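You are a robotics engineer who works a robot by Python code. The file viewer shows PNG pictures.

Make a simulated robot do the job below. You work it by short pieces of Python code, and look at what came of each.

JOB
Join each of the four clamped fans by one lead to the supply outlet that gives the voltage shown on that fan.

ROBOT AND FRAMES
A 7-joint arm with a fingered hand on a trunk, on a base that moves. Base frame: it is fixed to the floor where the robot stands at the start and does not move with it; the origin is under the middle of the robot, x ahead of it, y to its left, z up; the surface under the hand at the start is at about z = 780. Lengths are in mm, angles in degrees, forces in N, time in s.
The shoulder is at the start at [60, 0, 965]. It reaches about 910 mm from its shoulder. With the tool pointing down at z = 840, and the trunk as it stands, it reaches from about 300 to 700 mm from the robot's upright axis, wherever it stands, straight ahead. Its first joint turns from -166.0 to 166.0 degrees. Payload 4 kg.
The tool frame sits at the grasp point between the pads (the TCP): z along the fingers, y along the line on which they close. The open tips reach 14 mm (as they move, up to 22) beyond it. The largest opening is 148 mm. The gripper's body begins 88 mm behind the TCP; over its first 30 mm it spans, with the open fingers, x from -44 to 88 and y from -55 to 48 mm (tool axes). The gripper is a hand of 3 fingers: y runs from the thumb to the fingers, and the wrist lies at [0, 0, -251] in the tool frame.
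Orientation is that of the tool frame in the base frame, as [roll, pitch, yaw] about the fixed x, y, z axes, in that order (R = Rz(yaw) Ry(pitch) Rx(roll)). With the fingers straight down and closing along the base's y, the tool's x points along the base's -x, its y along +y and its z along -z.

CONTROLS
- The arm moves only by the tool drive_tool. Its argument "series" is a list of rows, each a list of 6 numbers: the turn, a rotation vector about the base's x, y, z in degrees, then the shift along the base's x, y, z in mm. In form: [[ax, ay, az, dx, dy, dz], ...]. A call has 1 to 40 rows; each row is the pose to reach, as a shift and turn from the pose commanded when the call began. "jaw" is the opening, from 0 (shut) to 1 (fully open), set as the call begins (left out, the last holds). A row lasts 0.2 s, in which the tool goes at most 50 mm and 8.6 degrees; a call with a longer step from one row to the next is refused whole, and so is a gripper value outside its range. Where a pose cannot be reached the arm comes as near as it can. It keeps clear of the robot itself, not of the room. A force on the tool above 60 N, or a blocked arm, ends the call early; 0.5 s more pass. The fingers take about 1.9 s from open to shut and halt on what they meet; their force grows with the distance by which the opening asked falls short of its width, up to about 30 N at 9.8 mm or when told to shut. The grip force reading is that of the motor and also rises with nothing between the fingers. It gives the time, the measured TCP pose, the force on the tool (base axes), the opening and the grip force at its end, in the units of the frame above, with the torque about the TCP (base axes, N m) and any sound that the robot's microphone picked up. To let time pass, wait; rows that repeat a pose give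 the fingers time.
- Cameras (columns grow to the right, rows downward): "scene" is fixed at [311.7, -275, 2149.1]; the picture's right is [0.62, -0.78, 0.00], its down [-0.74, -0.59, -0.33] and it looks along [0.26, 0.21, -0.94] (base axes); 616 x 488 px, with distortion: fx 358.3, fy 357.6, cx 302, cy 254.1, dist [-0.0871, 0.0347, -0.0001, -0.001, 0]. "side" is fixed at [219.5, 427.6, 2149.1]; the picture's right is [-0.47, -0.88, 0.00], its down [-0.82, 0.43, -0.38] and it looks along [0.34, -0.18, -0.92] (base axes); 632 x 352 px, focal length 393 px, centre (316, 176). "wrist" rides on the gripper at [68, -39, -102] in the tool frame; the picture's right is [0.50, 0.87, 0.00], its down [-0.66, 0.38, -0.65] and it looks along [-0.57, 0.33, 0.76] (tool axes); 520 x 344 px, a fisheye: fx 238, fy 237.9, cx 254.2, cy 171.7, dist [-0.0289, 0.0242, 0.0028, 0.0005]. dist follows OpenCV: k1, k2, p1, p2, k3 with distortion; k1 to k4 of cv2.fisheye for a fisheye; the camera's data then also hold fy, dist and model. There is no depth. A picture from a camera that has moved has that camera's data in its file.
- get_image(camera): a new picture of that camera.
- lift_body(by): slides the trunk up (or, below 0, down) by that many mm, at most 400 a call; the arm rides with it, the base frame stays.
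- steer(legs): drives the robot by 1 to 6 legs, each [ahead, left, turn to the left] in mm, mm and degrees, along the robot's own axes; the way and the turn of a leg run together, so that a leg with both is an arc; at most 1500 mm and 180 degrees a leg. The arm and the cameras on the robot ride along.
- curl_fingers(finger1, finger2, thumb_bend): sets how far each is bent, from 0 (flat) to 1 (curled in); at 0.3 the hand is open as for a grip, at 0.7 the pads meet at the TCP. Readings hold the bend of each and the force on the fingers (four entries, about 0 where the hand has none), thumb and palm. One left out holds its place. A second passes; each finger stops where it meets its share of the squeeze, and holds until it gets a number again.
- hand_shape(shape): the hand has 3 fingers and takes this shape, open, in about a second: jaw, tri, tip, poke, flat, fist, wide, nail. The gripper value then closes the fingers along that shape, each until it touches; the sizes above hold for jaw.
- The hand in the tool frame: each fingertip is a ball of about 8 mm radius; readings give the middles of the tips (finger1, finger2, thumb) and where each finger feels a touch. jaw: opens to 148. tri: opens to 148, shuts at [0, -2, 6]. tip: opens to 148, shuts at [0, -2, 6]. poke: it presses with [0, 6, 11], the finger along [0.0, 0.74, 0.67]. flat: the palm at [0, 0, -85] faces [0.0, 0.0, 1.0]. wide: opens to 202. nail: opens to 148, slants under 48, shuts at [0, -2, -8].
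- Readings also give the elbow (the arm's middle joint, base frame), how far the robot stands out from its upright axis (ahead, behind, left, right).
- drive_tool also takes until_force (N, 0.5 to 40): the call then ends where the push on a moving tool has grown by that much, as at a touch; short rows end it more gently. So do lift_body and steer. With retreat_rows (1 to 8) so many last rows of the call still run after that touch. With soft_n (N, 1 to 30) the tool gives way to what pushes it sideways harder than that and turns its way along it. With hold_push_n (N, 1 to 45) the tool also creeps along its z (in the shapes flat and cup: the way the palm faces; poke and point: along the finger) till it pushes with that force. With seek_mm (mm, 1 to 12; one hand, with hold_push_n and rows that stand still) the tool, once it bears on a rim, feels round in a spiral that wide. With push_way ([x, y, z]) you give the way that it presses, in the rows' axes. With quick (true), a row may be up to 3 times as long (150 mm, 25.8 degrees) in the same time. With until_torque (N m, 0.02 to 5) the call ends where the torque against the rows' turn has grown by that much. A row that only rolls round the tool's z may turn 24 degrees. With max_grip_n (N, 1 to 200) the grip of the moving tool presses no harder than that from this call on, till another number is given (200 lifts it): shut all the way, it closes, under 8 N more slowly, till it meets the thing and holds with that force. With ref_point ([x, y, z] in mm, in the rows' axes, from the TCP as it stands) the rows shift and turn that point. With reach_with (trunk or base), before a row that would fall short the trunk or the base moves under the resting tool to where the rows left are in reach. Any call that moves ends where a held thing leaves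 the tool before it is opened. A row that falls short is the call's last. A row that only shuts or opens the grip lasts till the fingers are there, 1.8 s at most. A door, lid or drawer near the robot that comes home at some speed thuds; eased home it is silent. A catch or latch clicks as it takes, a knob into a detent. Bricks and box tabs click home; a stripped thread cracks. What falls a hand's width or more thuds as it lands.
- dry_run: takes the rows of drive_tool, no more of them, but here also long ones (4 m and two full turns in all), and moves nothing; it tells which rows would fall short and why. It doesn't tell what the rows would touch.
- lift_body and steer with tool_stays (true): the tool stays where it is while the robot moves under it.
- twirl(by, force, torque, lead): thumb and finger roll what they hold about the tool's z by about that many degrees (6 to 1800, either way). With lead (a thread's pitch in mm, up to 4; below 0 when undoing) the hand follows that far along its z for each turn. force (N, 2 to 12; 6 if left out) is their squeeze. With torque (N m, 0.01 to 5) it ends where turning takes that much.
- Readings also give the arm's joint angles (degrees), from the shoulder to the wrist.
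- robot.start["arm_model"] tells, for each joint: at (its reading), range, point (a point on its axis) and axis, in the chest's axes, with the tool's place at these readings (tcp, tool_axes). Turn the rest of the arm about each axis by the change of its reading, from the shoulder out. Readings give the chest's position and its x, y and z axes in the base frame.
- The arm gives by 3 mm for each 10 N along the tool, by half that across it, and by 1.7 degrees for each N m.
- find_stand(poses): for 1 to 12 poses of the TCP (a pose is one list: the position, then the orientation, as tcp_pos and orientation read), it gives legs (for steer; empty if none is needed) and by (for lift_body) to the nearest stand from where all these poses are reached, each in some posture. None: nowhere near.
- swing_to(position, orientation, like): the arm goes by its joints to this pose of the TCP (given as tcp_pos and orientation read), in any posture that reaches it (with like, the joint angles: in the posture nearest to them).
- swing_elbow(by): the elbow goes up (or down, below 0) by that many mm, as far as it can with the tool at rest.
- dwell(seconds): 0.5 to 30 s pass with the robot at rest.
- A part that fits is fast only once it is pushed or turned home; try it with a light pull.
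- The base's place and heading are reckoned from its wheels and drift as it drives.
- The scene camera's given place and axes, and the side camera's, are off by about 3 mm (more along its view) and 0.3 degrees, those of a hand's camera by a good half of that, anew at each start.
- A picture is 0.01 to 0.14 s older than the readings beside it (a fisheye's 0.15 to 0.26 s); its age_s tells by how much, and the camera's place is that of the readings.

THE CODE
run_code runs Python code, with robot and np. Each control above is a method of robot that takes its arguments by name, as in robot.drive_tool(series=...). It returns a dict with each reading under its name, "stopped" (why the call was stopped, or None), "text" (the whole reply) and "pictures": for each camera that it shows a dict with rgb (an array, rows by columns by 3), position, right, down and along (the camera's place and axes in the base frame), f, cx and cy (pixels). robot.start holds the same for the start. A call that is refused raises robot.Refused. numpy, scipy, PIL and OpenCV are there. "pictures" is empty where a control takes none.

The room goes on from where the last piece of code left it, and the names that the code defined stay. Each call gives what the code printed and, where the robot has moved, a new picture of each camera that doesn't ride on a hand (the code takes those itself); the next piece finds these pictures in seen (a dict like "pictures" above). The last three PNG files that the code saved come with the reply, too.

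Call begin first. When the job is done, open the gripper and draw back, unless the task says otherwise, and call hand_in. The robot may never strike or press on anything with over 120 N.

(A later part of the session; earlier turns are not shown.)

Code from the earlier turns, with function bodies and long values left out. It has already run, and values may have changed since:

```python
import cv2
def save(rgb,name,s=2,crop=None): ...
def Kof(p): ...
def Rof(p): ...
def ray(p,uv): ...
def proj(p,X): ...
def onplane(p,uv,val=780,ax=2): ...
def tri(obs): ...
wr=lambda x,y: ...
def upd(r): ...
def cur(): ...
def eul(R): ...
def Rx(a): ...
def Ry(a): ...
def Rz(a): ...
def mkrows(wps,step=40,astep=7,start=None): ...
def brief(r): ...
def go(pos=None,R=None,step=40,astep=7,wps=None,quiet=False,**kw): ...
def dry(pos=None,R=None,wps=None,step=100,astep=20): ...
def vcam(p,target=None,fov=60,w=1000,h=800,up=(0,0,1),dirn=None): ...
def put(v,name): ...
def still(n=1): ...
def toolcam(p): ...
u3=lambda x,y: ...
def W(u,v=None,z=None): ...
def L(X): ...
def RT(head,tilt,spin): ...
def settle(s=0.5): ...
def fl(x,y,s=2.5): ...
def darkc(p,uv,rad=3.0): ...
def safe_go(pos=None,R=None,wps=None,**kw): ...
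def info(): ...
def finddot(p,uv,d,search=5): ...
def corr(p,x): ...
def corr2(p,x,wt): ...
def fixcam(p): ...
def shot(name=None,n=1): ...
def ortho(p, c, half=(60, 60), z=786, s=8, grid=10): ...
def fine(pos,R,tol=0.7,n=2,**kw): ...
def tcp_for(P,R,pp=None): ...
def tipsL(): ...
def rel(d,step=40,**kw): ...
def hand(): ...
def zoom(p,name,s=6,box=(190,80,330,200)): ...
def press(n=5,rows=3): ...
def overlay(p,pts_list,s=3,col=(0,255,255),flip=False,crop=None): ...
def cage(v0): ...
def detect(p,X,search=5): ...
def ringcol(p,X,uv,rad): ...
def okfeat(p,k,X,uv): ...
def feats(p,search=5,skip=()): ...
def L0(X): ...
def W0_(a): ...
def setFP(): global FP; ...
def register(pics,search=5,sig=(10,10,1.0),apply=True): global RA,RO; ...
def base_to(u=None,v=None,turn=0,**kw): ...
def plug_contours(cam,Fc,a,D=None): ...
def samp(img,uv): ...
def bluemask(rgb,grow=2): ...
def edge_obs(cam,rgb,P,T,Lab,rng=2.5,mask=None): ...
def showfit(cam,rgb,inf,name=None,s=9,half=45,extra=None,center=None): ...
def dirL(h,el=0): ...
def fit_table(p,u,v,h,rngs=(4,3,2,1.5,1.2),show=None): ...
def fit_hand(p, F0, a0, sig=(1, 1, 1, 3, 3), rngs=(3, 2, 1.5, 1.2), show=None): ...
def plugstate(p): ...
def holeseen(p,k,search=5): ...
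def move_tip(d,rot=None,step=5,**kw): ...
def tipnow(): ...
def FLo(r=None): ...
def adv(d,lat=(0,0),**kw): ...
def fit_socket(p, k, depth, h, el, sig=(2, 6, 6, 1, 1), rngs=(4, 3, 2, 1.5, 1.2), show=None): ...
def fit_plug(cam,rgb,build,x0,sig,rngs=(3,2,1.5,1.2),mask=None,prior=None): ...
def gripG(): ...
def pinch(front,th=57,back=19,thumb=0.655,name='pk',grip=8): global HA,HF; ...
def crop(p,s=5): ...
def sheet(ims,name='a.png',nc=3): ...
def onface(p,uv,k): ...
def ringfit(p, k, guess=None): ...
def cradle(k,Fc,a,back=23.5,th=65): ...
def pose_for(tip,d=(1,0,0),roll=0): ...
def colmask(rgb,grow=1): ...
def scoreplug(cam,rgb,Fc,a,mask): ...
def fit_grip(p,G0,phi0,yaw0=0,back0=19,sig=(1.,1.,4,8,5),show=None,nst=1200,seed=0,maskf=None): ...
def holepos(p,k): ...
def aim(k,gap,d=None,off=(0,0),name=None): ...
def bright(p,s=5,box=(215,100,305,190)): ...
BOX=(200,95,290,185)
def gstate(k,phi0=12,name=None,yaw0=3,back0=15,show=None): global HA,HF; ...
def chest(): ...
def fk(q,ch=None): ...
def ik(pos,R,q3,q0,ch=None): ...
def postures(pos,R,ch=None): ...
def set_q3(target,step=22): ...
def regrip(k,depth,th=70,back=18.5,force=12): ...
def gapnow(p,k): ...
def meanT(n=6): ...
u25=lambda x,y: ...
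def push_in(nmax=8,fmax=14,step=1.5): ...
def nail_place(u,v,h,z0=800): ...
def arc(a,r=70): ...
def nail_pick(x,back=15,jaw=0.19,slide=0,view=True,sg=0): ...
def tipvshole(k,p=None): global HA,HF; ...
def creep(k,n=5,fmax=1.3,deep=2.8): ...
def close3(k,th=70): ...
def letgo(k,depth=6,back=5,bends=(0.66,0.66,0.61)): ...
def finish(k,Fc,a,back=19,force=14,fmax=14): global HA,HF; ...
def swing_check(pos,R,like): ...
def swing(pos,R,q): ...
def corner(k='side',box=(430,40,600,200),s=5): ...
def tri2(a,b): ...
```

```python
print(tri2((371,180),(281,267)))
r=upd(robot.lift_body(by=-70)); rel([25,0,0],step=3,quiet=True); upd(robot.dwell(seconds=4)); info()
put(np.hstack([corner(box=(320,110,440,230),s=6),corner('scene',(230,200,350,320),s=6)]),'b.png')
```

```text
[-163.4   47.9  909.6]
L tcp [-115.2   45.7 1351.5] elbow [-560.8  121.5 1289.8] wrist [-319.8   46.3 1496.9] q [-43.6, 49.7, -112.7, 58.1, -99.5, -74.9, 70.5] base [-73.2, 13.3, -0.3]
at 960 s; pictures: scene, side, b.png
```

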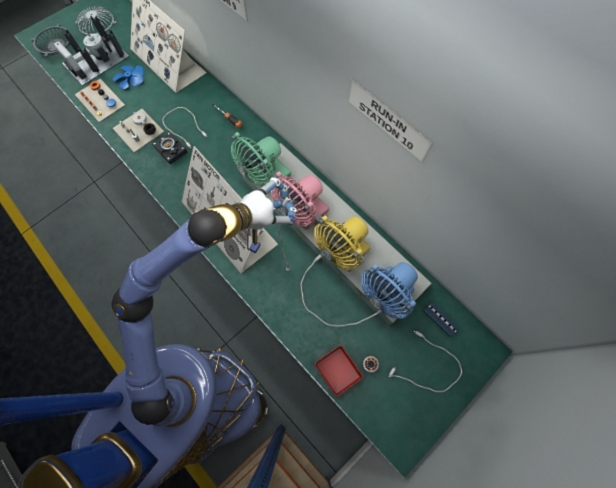

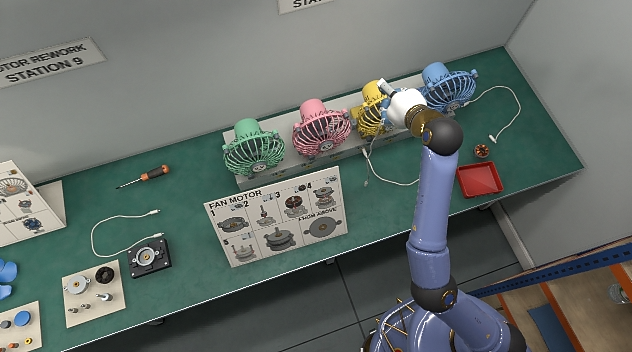

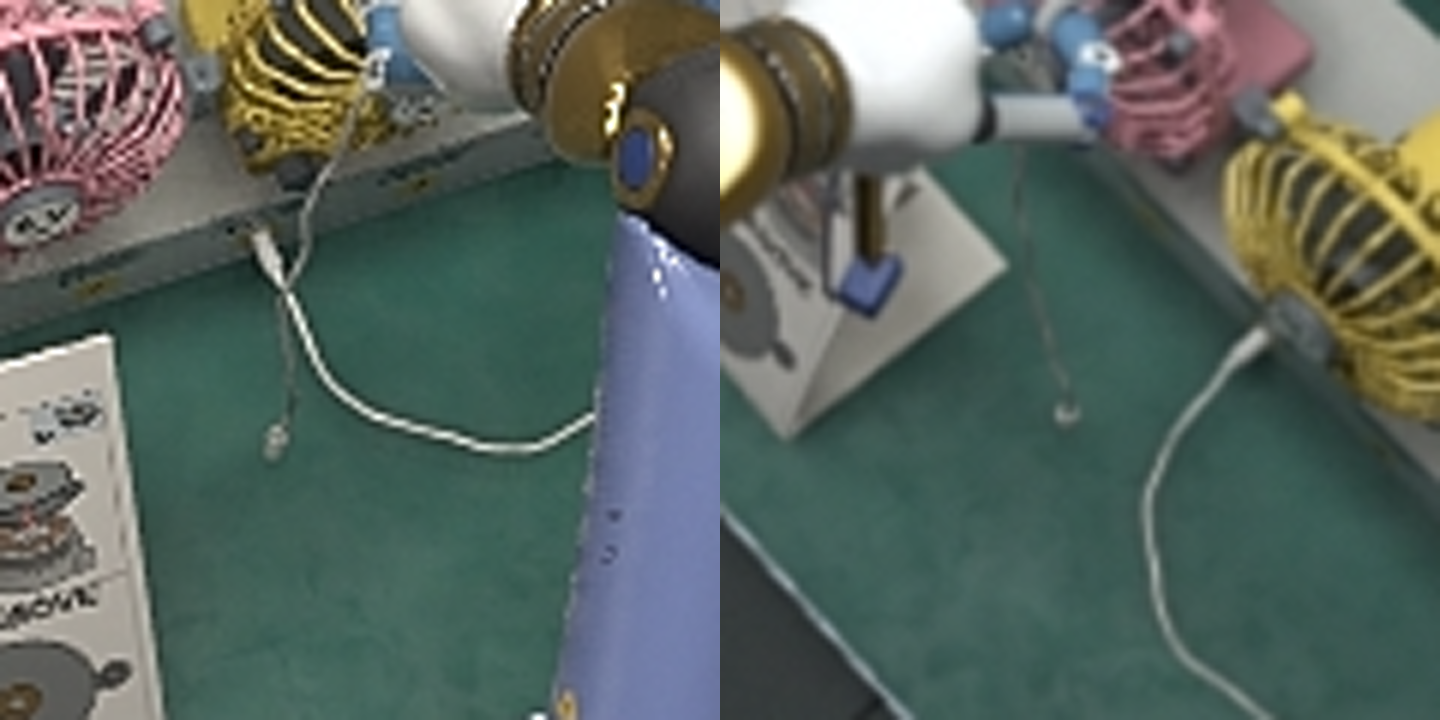

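```python
print(tri2((365.3,182.8),(287.5,268.2)))
rel([45,0,0],step=2.5,quiet=True); upd(robot.dwell(seconds=4))
rel([0,0,-34],step=4,quiet=True); upd(robot.dwell(seconds=1)); info()
P0=L(cur()[0]); R=RT(0,55,0)
safe_go(wps=[(W(P0+[-45,0,-15]),R),(W(P0+[-95,0,-50]),R),(W(P0+[-170,0,-125]),RT(0,45,0))],step=6,astep=3,quiet=True); settle(); info()
put(np.hstack([corner(box=(320,110,440,230),s=6),corner('scene',(230,200,350,320),s=6)]),'b.png')
```

```text
[-136.6   49.2  826.2]
L tcp [ -70.9   47.2 1316.9] elbow [-532.4  108.7 1273.1] wrist [-275.2   48.1 1462.7] q [-37.7, 53.1, -107.3, 54.1, -96.9, -71.0, 72.0] base [-73.2, 13.3, -0.3]
L tcp [-242.5   45.3 1192.1] elbow [-674.1  214.6 1252.9] wrist [-420.9   44.2 1368.7] q [-73.7, 58.8, -121.9, 106.4, -102.2, -71.1, 49.8] base [-73.2, 13.3, -0.3]
at 980 s; pictures: scene, side, b.png
```

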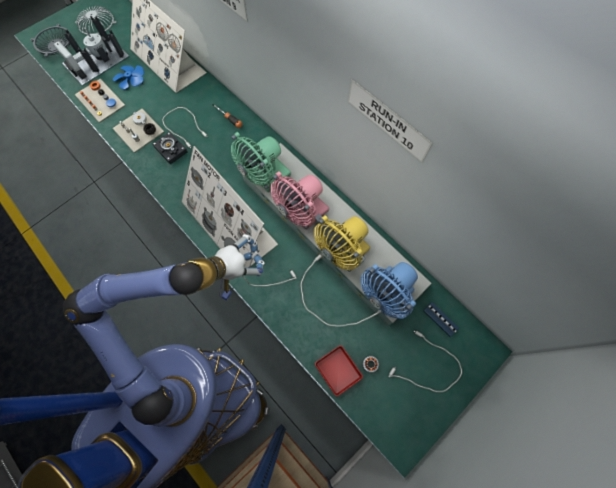

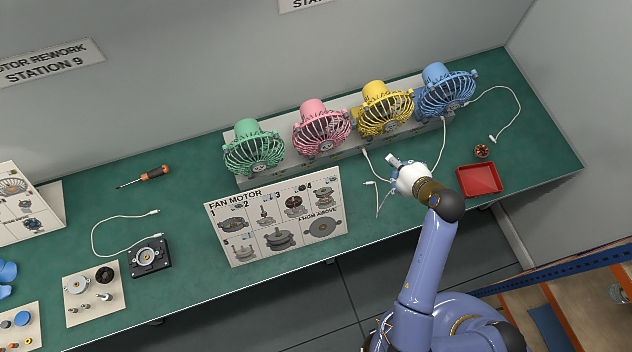

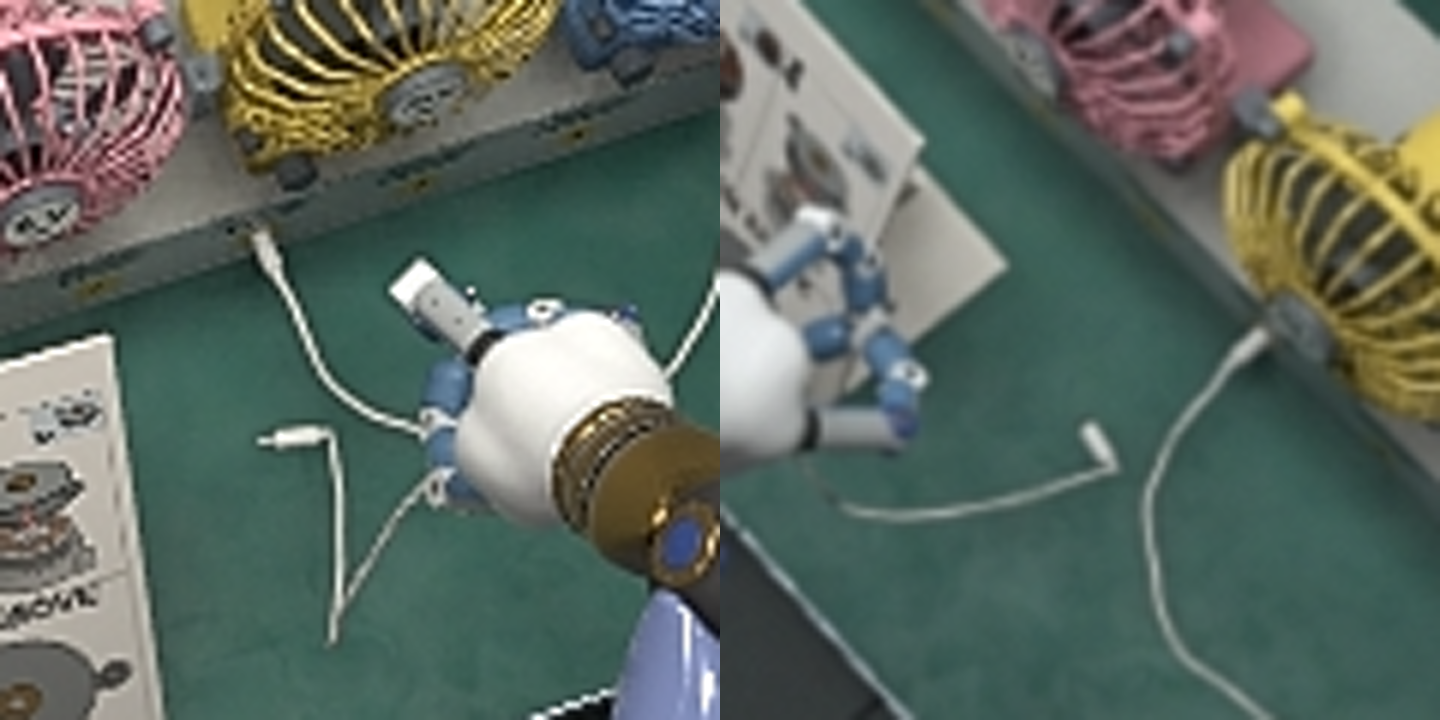

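```python
safe_go(wps=[(W(P0+[-120,0,-55]),R),(W(P0+[-60,0,0]),R),(W(P0+[-30,0,40]),R)],step=6,astep=3,quiet=True); upd(robot.dwell(seconds=2))
go(W(P0+[25,0,40]),R,step=2,quiet=True); upd(robot.dwell(seconds=6))
i1=np.hstack([corner(box=(320,130,420,210),s=6),corner('scene',(250,220,350,300),s=6)])
go(W(P0+[25,0,16]),R,step=4,quiet=True)
go(wps=[(W(P0+[-5,0,6]),R),(W(P0+[-45,0,-6]),R)],step=2.5,quiet=True); settle()
put(np.vstack([i1,np.hstack([corner(box=(320,130,420,210),s=6),corner('scene',(250,220,350,300),s=6)])]),'b.png')
```

```text
at 1011 s; pictures: scene, side, b.png
```

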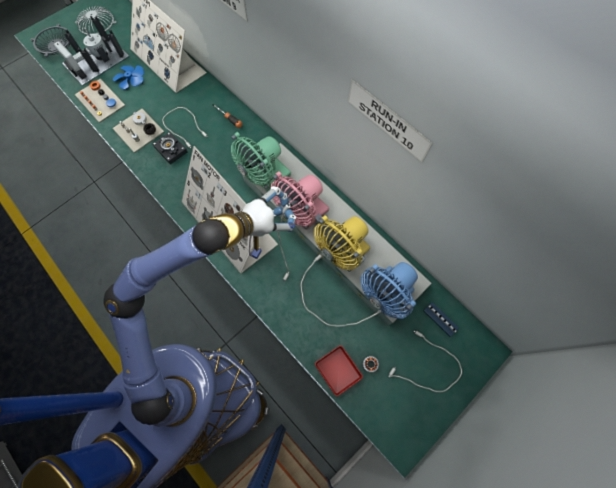

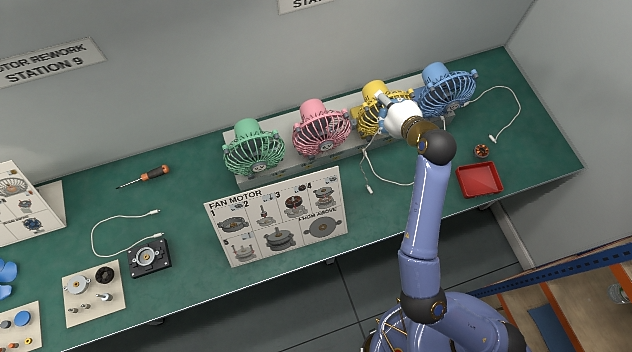

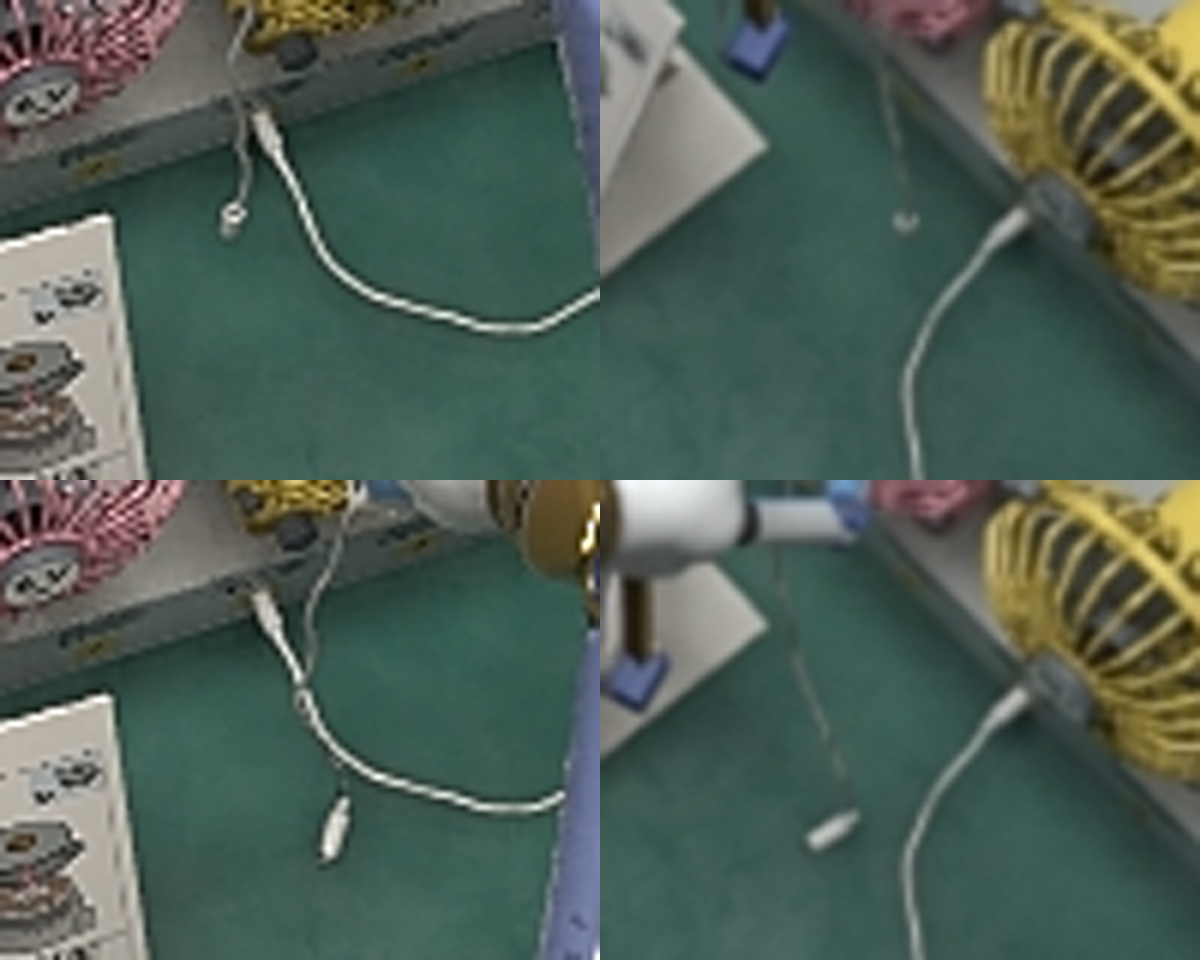

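```python
def two(): return np.hstack([corner(box=(330,140,400,200),s=6),corner('scene',(265,235,335,295),s=6)])
go(W(P0+[-45,0,35]),R,step=4,quiet=True); go(W(P0+[30,0,35]),R,step=2,quiet=True); upd(robot.dwell(seconds=8)); ims=[two()]
go(W(P0+[30,0,11]),R,step=3,quiet=True); upd(robot.dwell(seconds=1.5)); ims.append(two()); print(L(cur()[0]))
go(W(P0+[0,0,9]),R,step=3,quiet=True); upd(robot.dwell(seconds=1)); ims.append(two()); print(L(cur()[0]))
put(np.vstack(ims),'b.png')
```

```text
[ -38.8   45.5 1328.7]
[ -70.5   47.2 1325.2]
at 1039 s; pictures: scene, side, b.png
```

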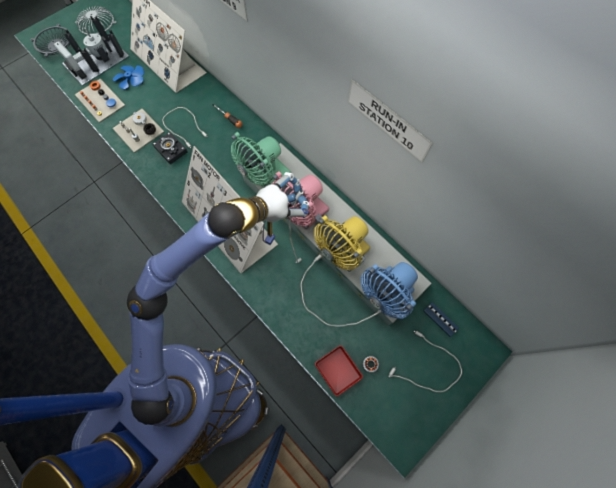

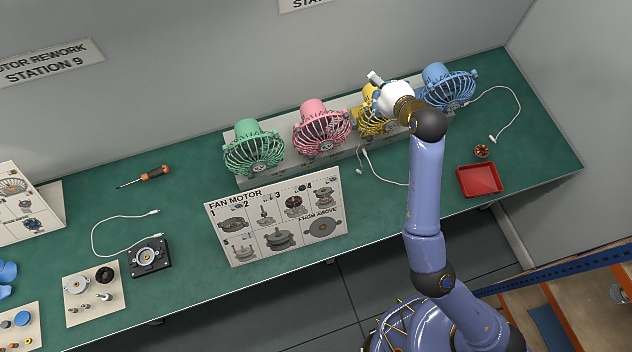

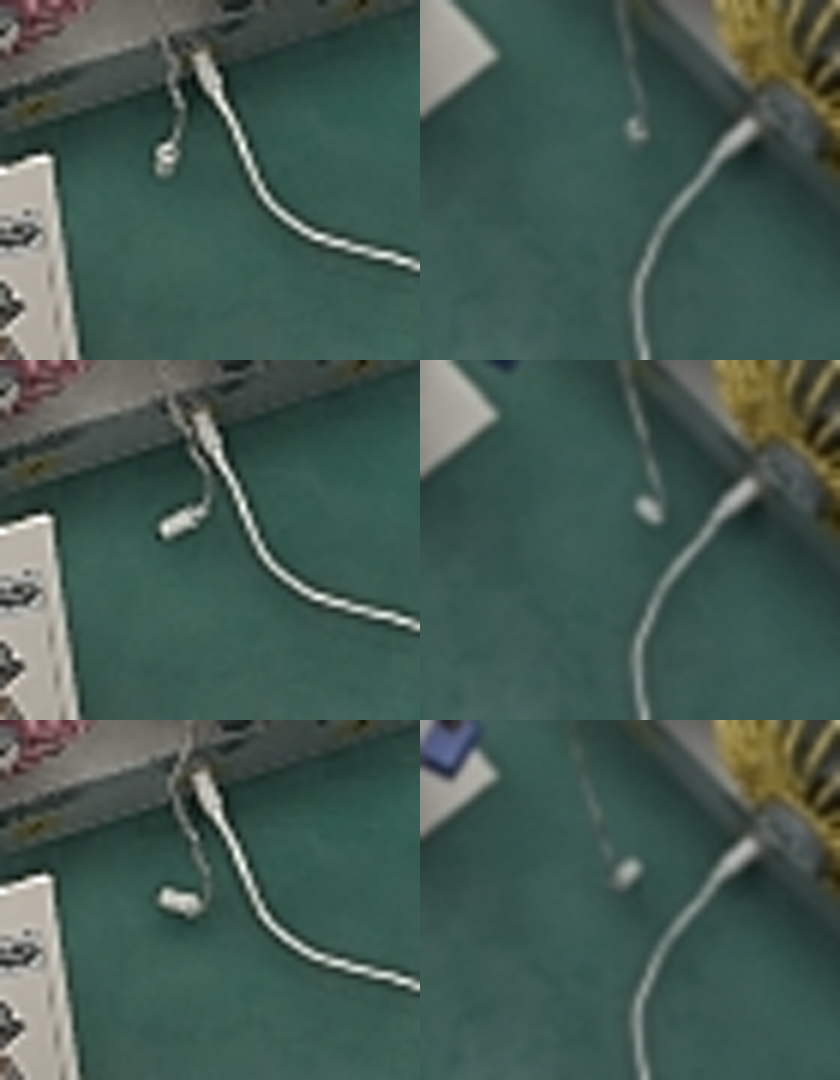

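```python
go(wps=[(W(P0+[-14,6,1]),R),(W(P0+[-28,10,-15]),R),(W(P0+[-42,10,-32]),R)],step=3,quiet=True); settle(); ims=[two()]
go(wps=[(W(P0+[-90,5,-65]),R),(W(P0+[-140,0,-115]),R)],step=5,quiet=True); settle(); ims.append(two())
put(np.vstack(ims),'b.png'); info()
```

```text
L tcp [-210.9   47.5 1202.2] elbow [-673.2  222.  1244.7] wrist [-417.    48.  1345.4] q [-74.0, 60.7, -119.8, 109.4, -92.4, -61.8, 45.5] base [-73.2, 13.3, -0.3]
at 1052 s; pictures: scene, side, b.png
```

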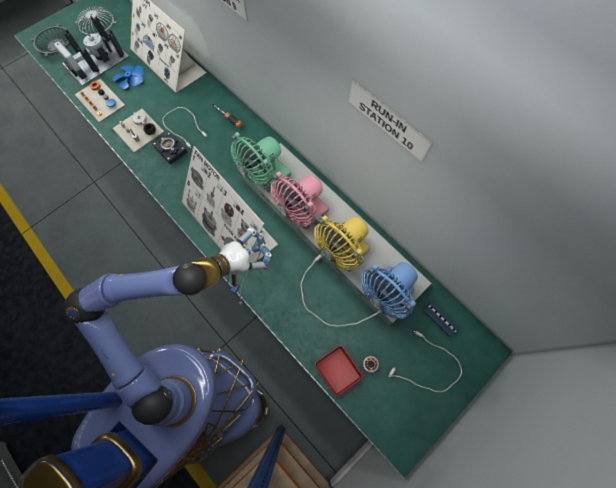

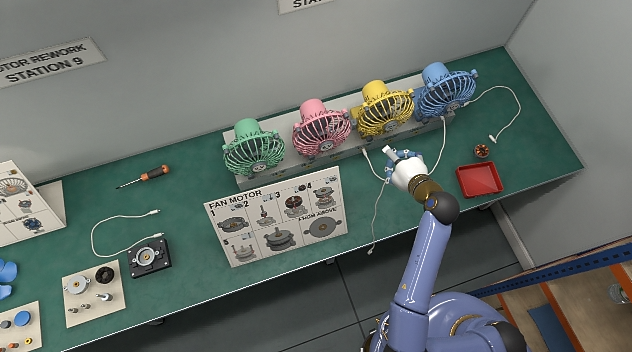

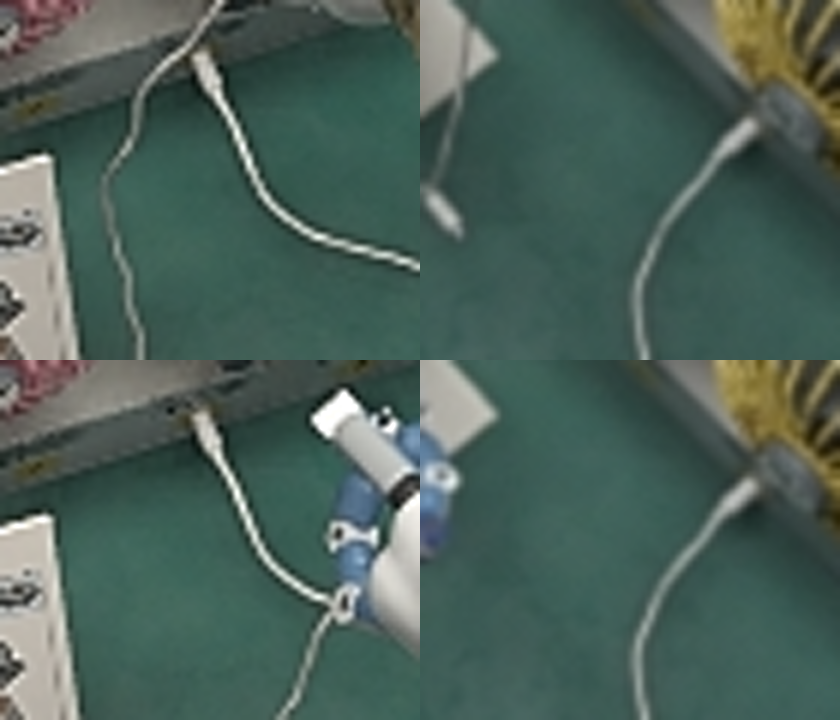

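```python
go(wps=[(W(-215,40,1290),R),(W(-200,30,1375),R)],step=6,quiet=True,until_force=3); upd(robot.dwell(seconds=2)); hand()
safe_go(W(-75,-150,1375),R,step=6,quiet=True); upd(robot.dwell(seconds=6)); info()
def two(): return np.hstack([corner(box=(350,110,470,230),s=5),corner('scene',(260,230,380,350),s=5)])
ims=[two()]
go(W(-75,-150,1326),R,step=4,quiet=True); upd(robot.dwell(seconds=1)); ims.append(two()); put(np.vstack(ims),'b.png')
```

```text
tips [[9.6, 6.6, -10.6], [-12.8, 6.7, -8.0], [0.7, -14.3, -8.2]] bend [0.74, 0.72, 0.6] ff [0.5, 2.9, 0.0, 0.0, 2.9, 0.1] gf 4.4 F [-0.5, 0.6, -0.5] touch [[6.5, 1.1, -2.5], [-11.3, 1.5, -4.7], [-5.3, -8.6, -0.8]]
Traceback (most recent call last):
  File "code166", line 2, in <module>
    safe_go(W(-75,-150,1375),R,step=6,quiet=True); upd(robot.dwell(seconds=6)); info()
    ~~~~~~~^^^^^^^^^^^^^^^^^^^^^^^^^^^^^^^^^^^^^^
  File "code12", line 5, in safe_go
    d=robot.dry_run(series=mkrows(wps or [(pos,R)],kw.get('step',40),kw.get('astep',7)))
Refused: the rows must be a list of 1 to 40 entries
at 1061 s; pictures: scene, side
```

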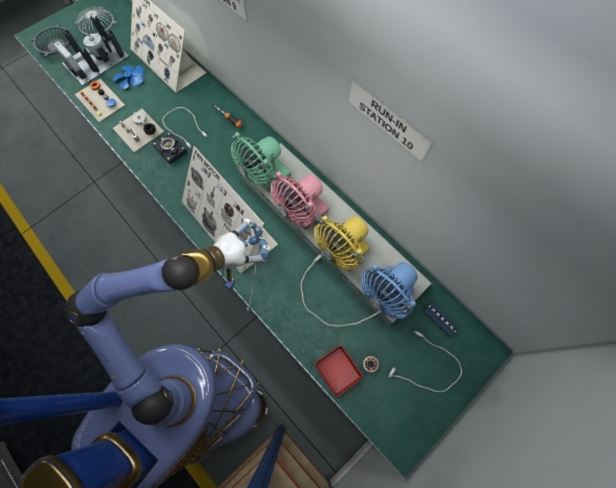

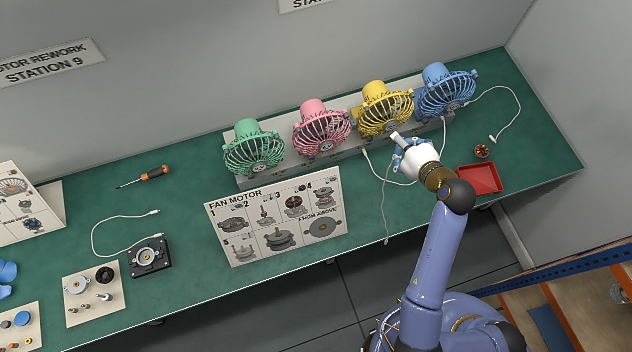

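```python
info(); hand(); print(FLo())
p=shot(n=2); put(np.hstack([bright(p,box=BOX),cv2.resize(p['rgb'],(680,450))]),'a.png')
put(np.hstack([corner(box=(350,150,450,270),s=6),corner('scene',(200,230,300,350),s=6)]),'b.png')
```

```text
L tcp [-215.5   41.5 1276.5] elbow [-661.8  195.7 1275.9] wrist [-420.3   41.6 1421.5] q [-71.0, 55.0, -124.7, 97.5, -100.3, -68.4, 52.5] base [-73.2, 13.3, -0.3]
tips [[9.6, 6.6, -10.6], [-12.8, 6.7, -8.0], [0.7, -14.3, -8.2]] bend [0.74, 0.72, 0.6] ff [0.5, 2.9, 0.0, 0.0, 2.9, 0.1] gf 4.4 F [-0.5, 0.6, -0.5] touch [[6.5, 1.1, -2.5], [-11.3, 1.5, -4.7], [-5.3, -8.6, -0.8]]
[-0.2  0.1 -0.8]
at 1061 s; pictures: a.png, b.png
```

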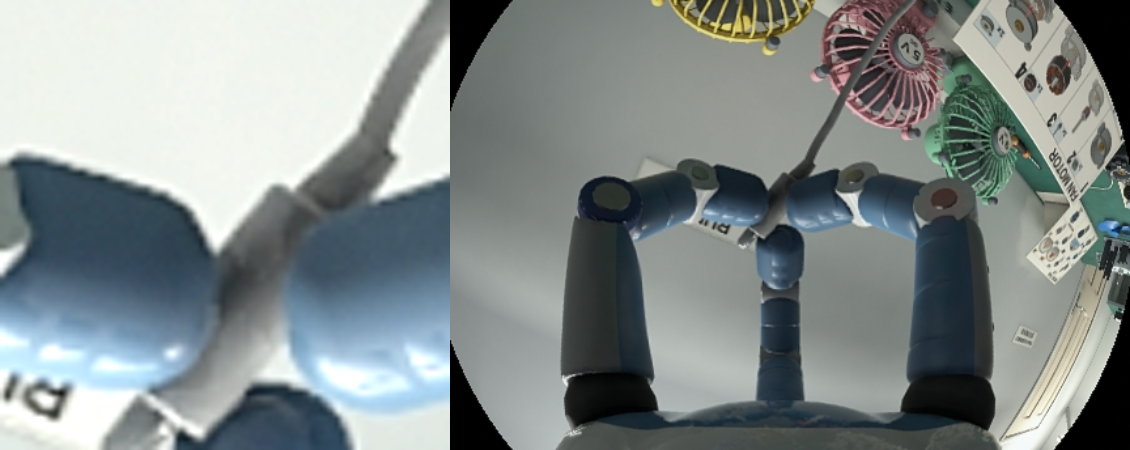

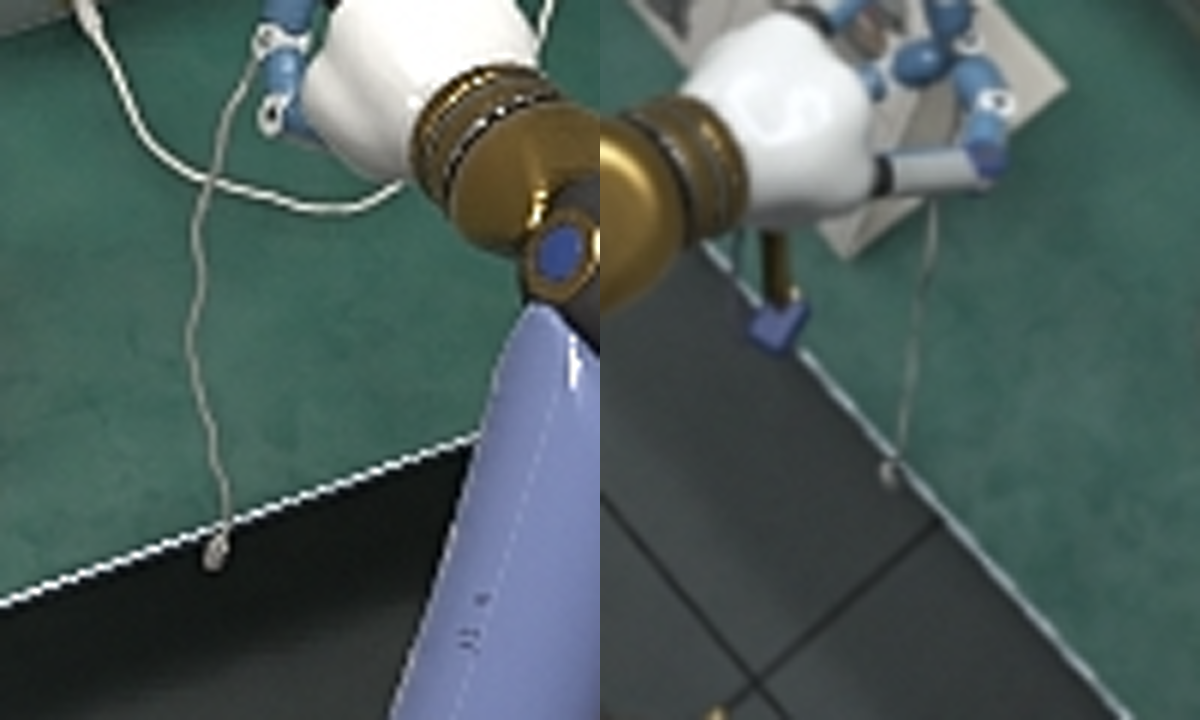

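```python
p0=p; rel([-20,0,-6],step=3,quiet=True); upd(robot.dwell(seconds=4)); hand()
p=shot(n=2); put(np.hstack([bright(p0,box=BOX),bright(p,box=BOX)]),'a.png')
v=vcam(p,target=W(-44,393,1021),fov=14,w=500,h=400); put(v,'b.png')
```

```text
tips [[9.3, 5.1, -10.7], [-13.3, 7.3, -7.1], [0.7, -14.3, -8.2]] bend [0.74, 0.72, 0.6] ff [0.4, 4.4, 0.1, 0.0, 4.7, 0.0] gf 5.0 F [0.0, 0.1, -0.1] touch [None, [-11.1, 0.9, -3.1], [-4.7, -9.0, -1.5]]
at 1067 s; pictures: scene, side, a.png, b.png
```

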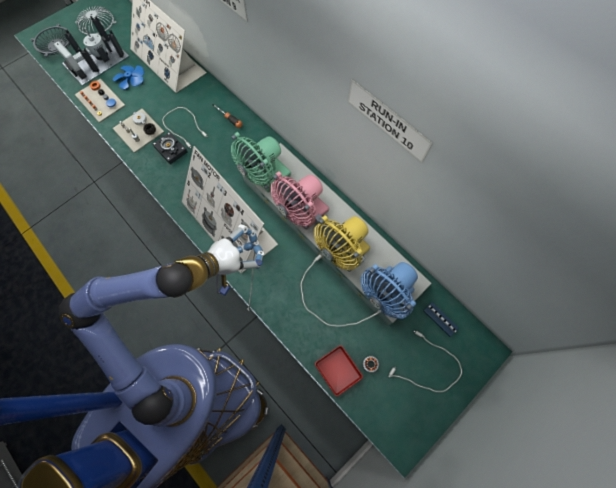

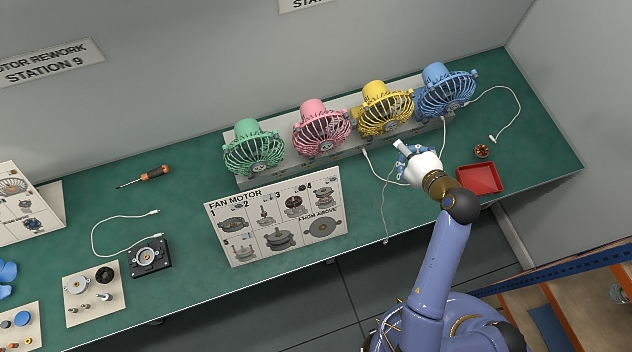

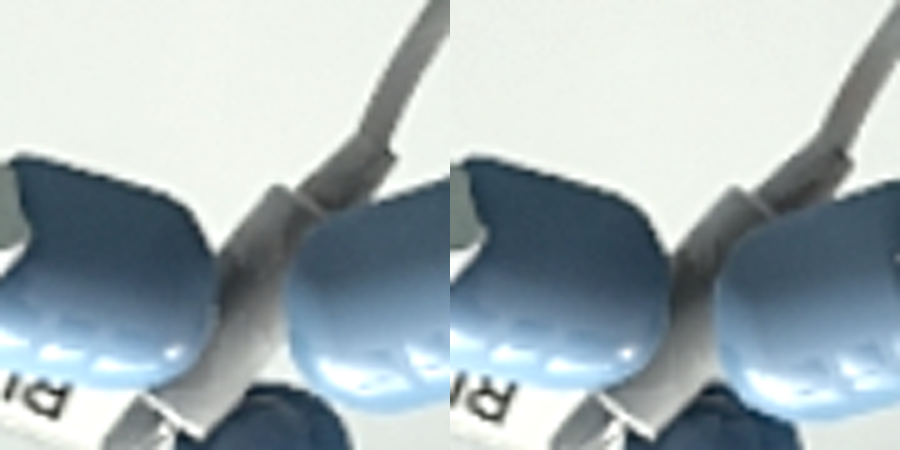

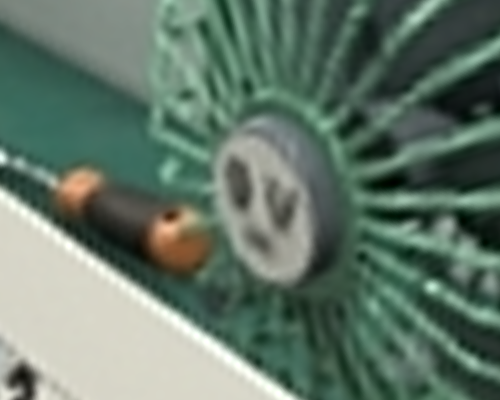

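```python
R=RT(0,55,0)
safe_go(W(-338,40,1270),R,step=6,quiet=True); upd(robot.dwell(seconds=1.5)); hand()
r=upd(robot.lift_body(by=50,until_force=1.5)); print(r['stopped']); info()
if not r['stopped']:
    r=go(W(-335,40,1372),R,step=5,until_force=1.5,quiet=True); print(r['stopped'])
    if not r['stopped']: go(W(-190,20,1372),R,step=6,quiet=True)
hand(); info()
p=shot(n=2); put(np.hstack([bright(p,box=BOX),cv2.resize(p['rgb'],(680,450))]),'a.png')
```

```text
tips [[8.6, 4.2, -10.7], [-10.6, 6.7, -7.4], [0.7, -14.3, -8.2]] bend [0.74, 0.72, 0.6] ff [0.5, 4.1, 0.0, 0.1, 4.0, 0.0] gf 5.0 F [0.6, 0.5, 0.1] touch [[4.6, 1.0, -4.2], [-10.0, 0.9, -5.2], [-5.5, -8.8, -2.1]]
None
L tcp [-339.2   41.7 1319.4] elbow [-756.9  225.3 1298.3] wrist [-545.    42.5 1463. ] q [-88.5, 61.8, -143.2, 115.7, -106.6, -74.5, 47.7] base [-73.2, 13.3, -0.3]
None
tips [[8.9, 5.2, -11.0], [-12.6, 7.2, -8.4], [0.7, -14.3, -8.2]] bend [0.74, 0.72, 0.6] ff [0.2, 4.2, 0.0, 0.0, 4.0, 0.0] gf 4.8 F [-0.2, -0.3, -0.5] touch [None, [-9.9, 1.2, -5.1], [-5.6, -8.8, -1.9]]
L tcp [-192.3   20.4 1371.6] elbow [-637.8  158.7 1351.1] wrist [-397.6   18.3 1515.9] q [-63.7, 48.5, -121.4, 85.4, -103.4, -70.4, 55.5] base [-73.2, 13.3, -0.3]
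at 1085 s; pictures: scene, side, a.png
```

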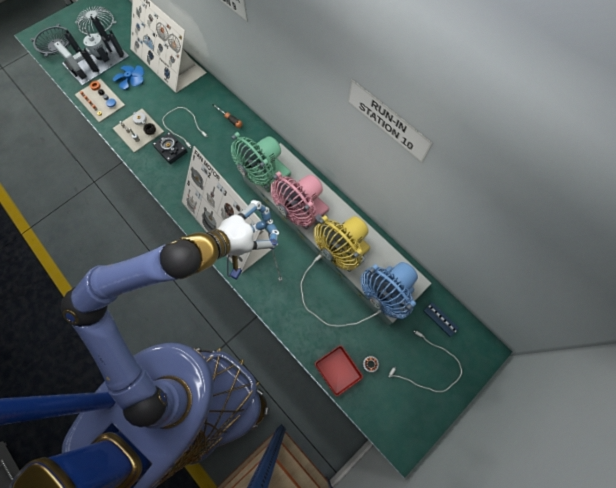

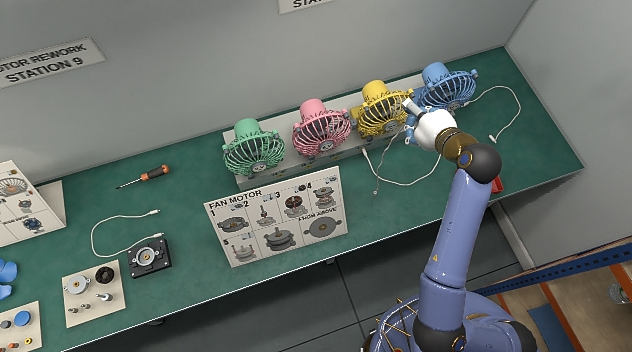

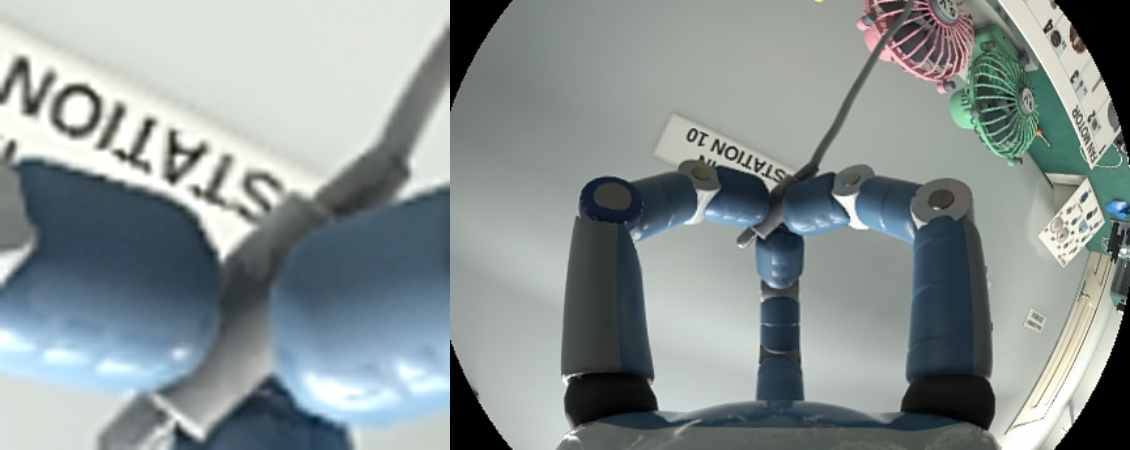

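```python
safe_go(W(-70,-160,1372),R,step=7,quiet=True); upd(robot.dwell(seconds=5)); info()
def two(): return np.hstack([corner(box=(350,110,470,230),s=5),corner('scene',(260,230,380,350),s=5)])
go(W(-70,-160,1326),R,step=4,quiet=True); upd(robot.dwell(seconds=1)); ims=[two()]
go(wps=[(W(-80,-135,1310),R),(W(-90,-105,1280),R),(W(-115,-50,1220),RT(0,50,0))],step=5,quiet=True); settle(); ims.append(two()); put(np.vstack(ims),'b.png'); hand()
```

```text
L tcp [ -68.1 -159.5 1375.7] elbow [-505.4   -4.2 1352.2] wrist [-274.  -160.7 1519.3] q [-12.9, 44.5, -90.8, 51.7, -94.7, -72.3, 53.3] base [-73.2, 13.3, -0.3]
tips [[8.9, 5.2, -11.0], [-12.6, 7.2, -8.4], [0.7, -14.3, -8.2]] bend [0.74, 0.72, 0.6] ff [0.2, 4.2, 0.0, 0.0, 4.1, 0.0] gf 5.3 F [0.0, 0.6, -0.6] touch [None, [-10.1, 1.1, -4.1], [-4.8, -8.9, -2.5]]
at 1109 s; pictures: scene, side, b.png
```

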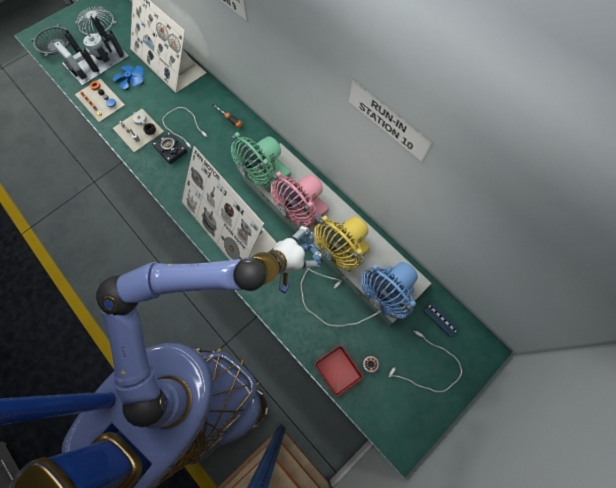

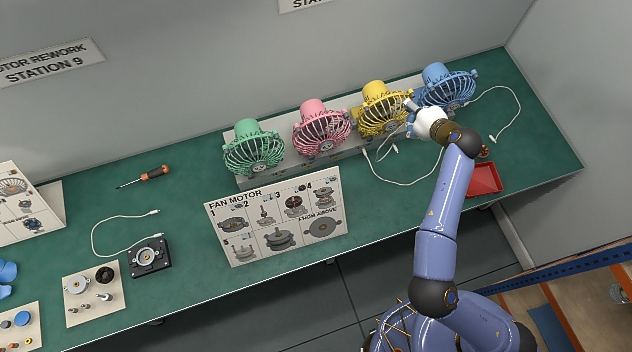

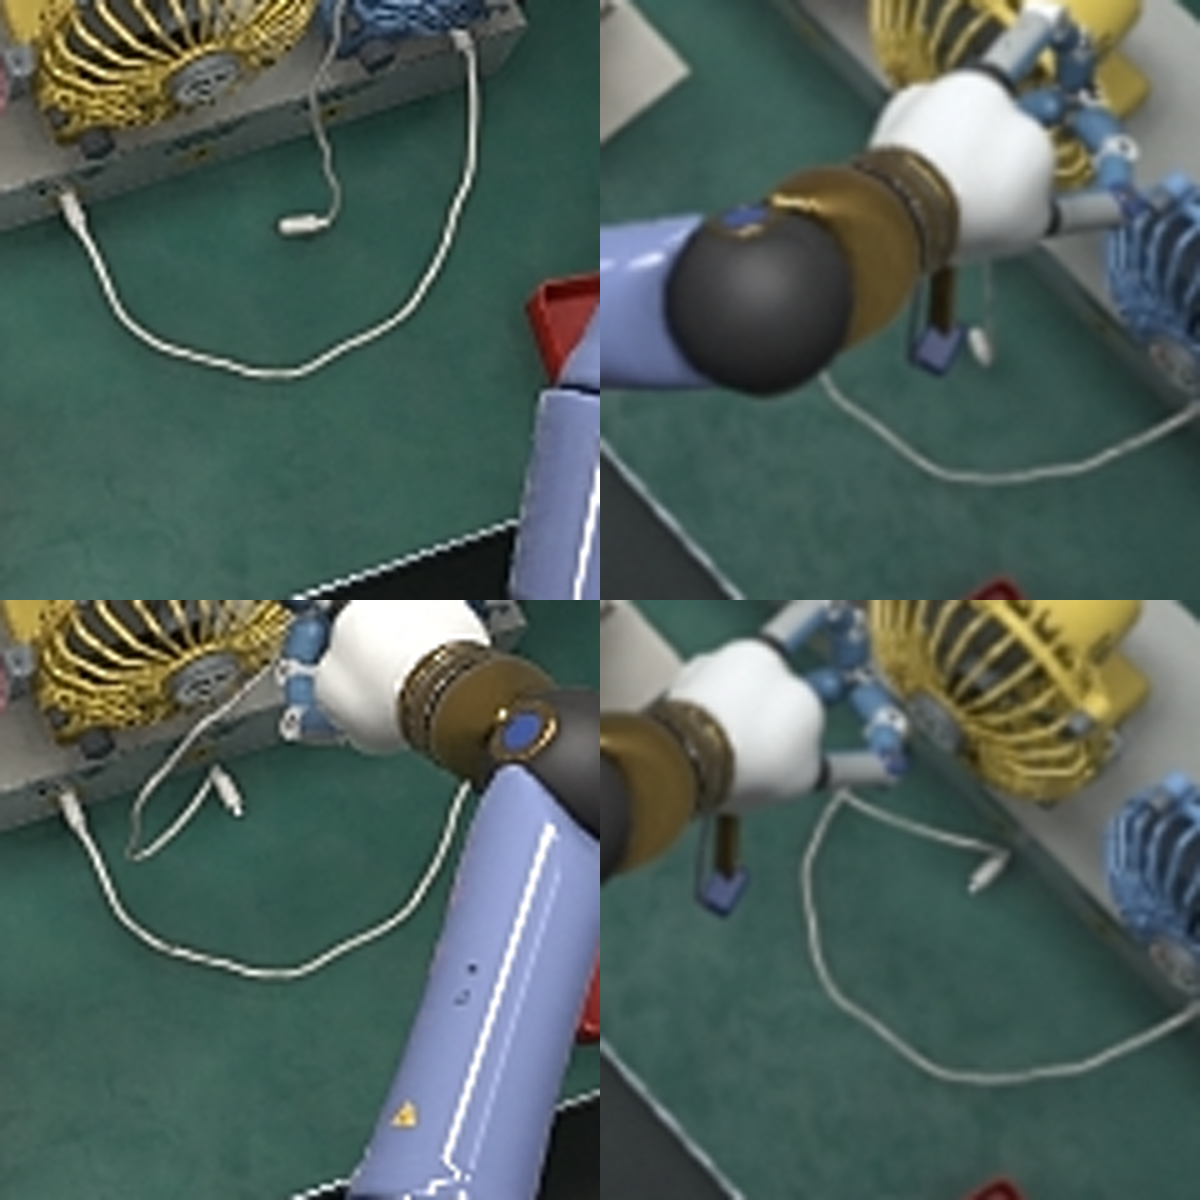

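```python
r=upd(robot.lift_body(by=-120,tool_stays=True)); info()
wps=[(W(-75,20,1150),RT(0,45,0)),(W(-110,65,1085),RT(0,33,0)),(W(-185,65,1005),RT(0,20,0))]
safe_go(wps=wps,step=8,astep=4,quiet=True); settle(); ims=[two()]; hand()
wps=[(W(-250,20,920),RT(-30,8,0)),(W(-270,-50,850),RT(-60,0,0))]
safe_go(wps=wps,step=8,astep=5,quiet=True); settle(); ims.append(two()); put(np.vstack(ims),'b.png'); hand(); info()
p=shot(n=2); put(np.hstack([bright(p,box=BOX),cv2.resize(p['rgb'],(680,450))]),'a.png')
```

```text
L tcp [-114.7  -50.9 1221.5] elbow [-554.4   97.8 1233.8] wrist [-307.   -50.3 1382.8] q [-40.3, 45.8, -103.4, 71.1, -102.6, -70.8, 54.8] base [-73.2, 13.3, -0.3]
tips [[8.9, 5.2, -11.0], [-11.9, 6.2, -7.8], [0.7, -14.3, -8.2]] bend [0.74, 0.72, 0.6] ff [0.1, 4.1, 0.0, 0.0, 3.9, 0.1] gf 5.3 F [0.0, 0.3, 0.2] touch [None, [-9.7, 0.9, -5.8], [-5.6, -9.9, -1.2]]
tips [[8.9, 5.2, -11.0], [-11.9, 6.0, -9.3], [0.7, -14.3, -8.2]] bend [0.74, 0.72, 0.6] ff [0.3, 3.9, 0.0, 0.0, 3.9, 0.0] gf 5.3 F [0.5, -0.2, 0.1] touch [None, [-9.8, 0.1, -3.7], [-5.4, -9.2, -1.8]]
L tcp [-268.7  -48.9  850.7] elbow [-509.3  168.8 1105.1] wrist [-267.8  -47.9 1101.7] q [-42.3, 70.7, -90.3, 99.2, -109.4, -87.3, 102.2] base [-73.2, 13.3, -0.3]
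at 1127 s; pictures: scene, side, b.png, a.png
```

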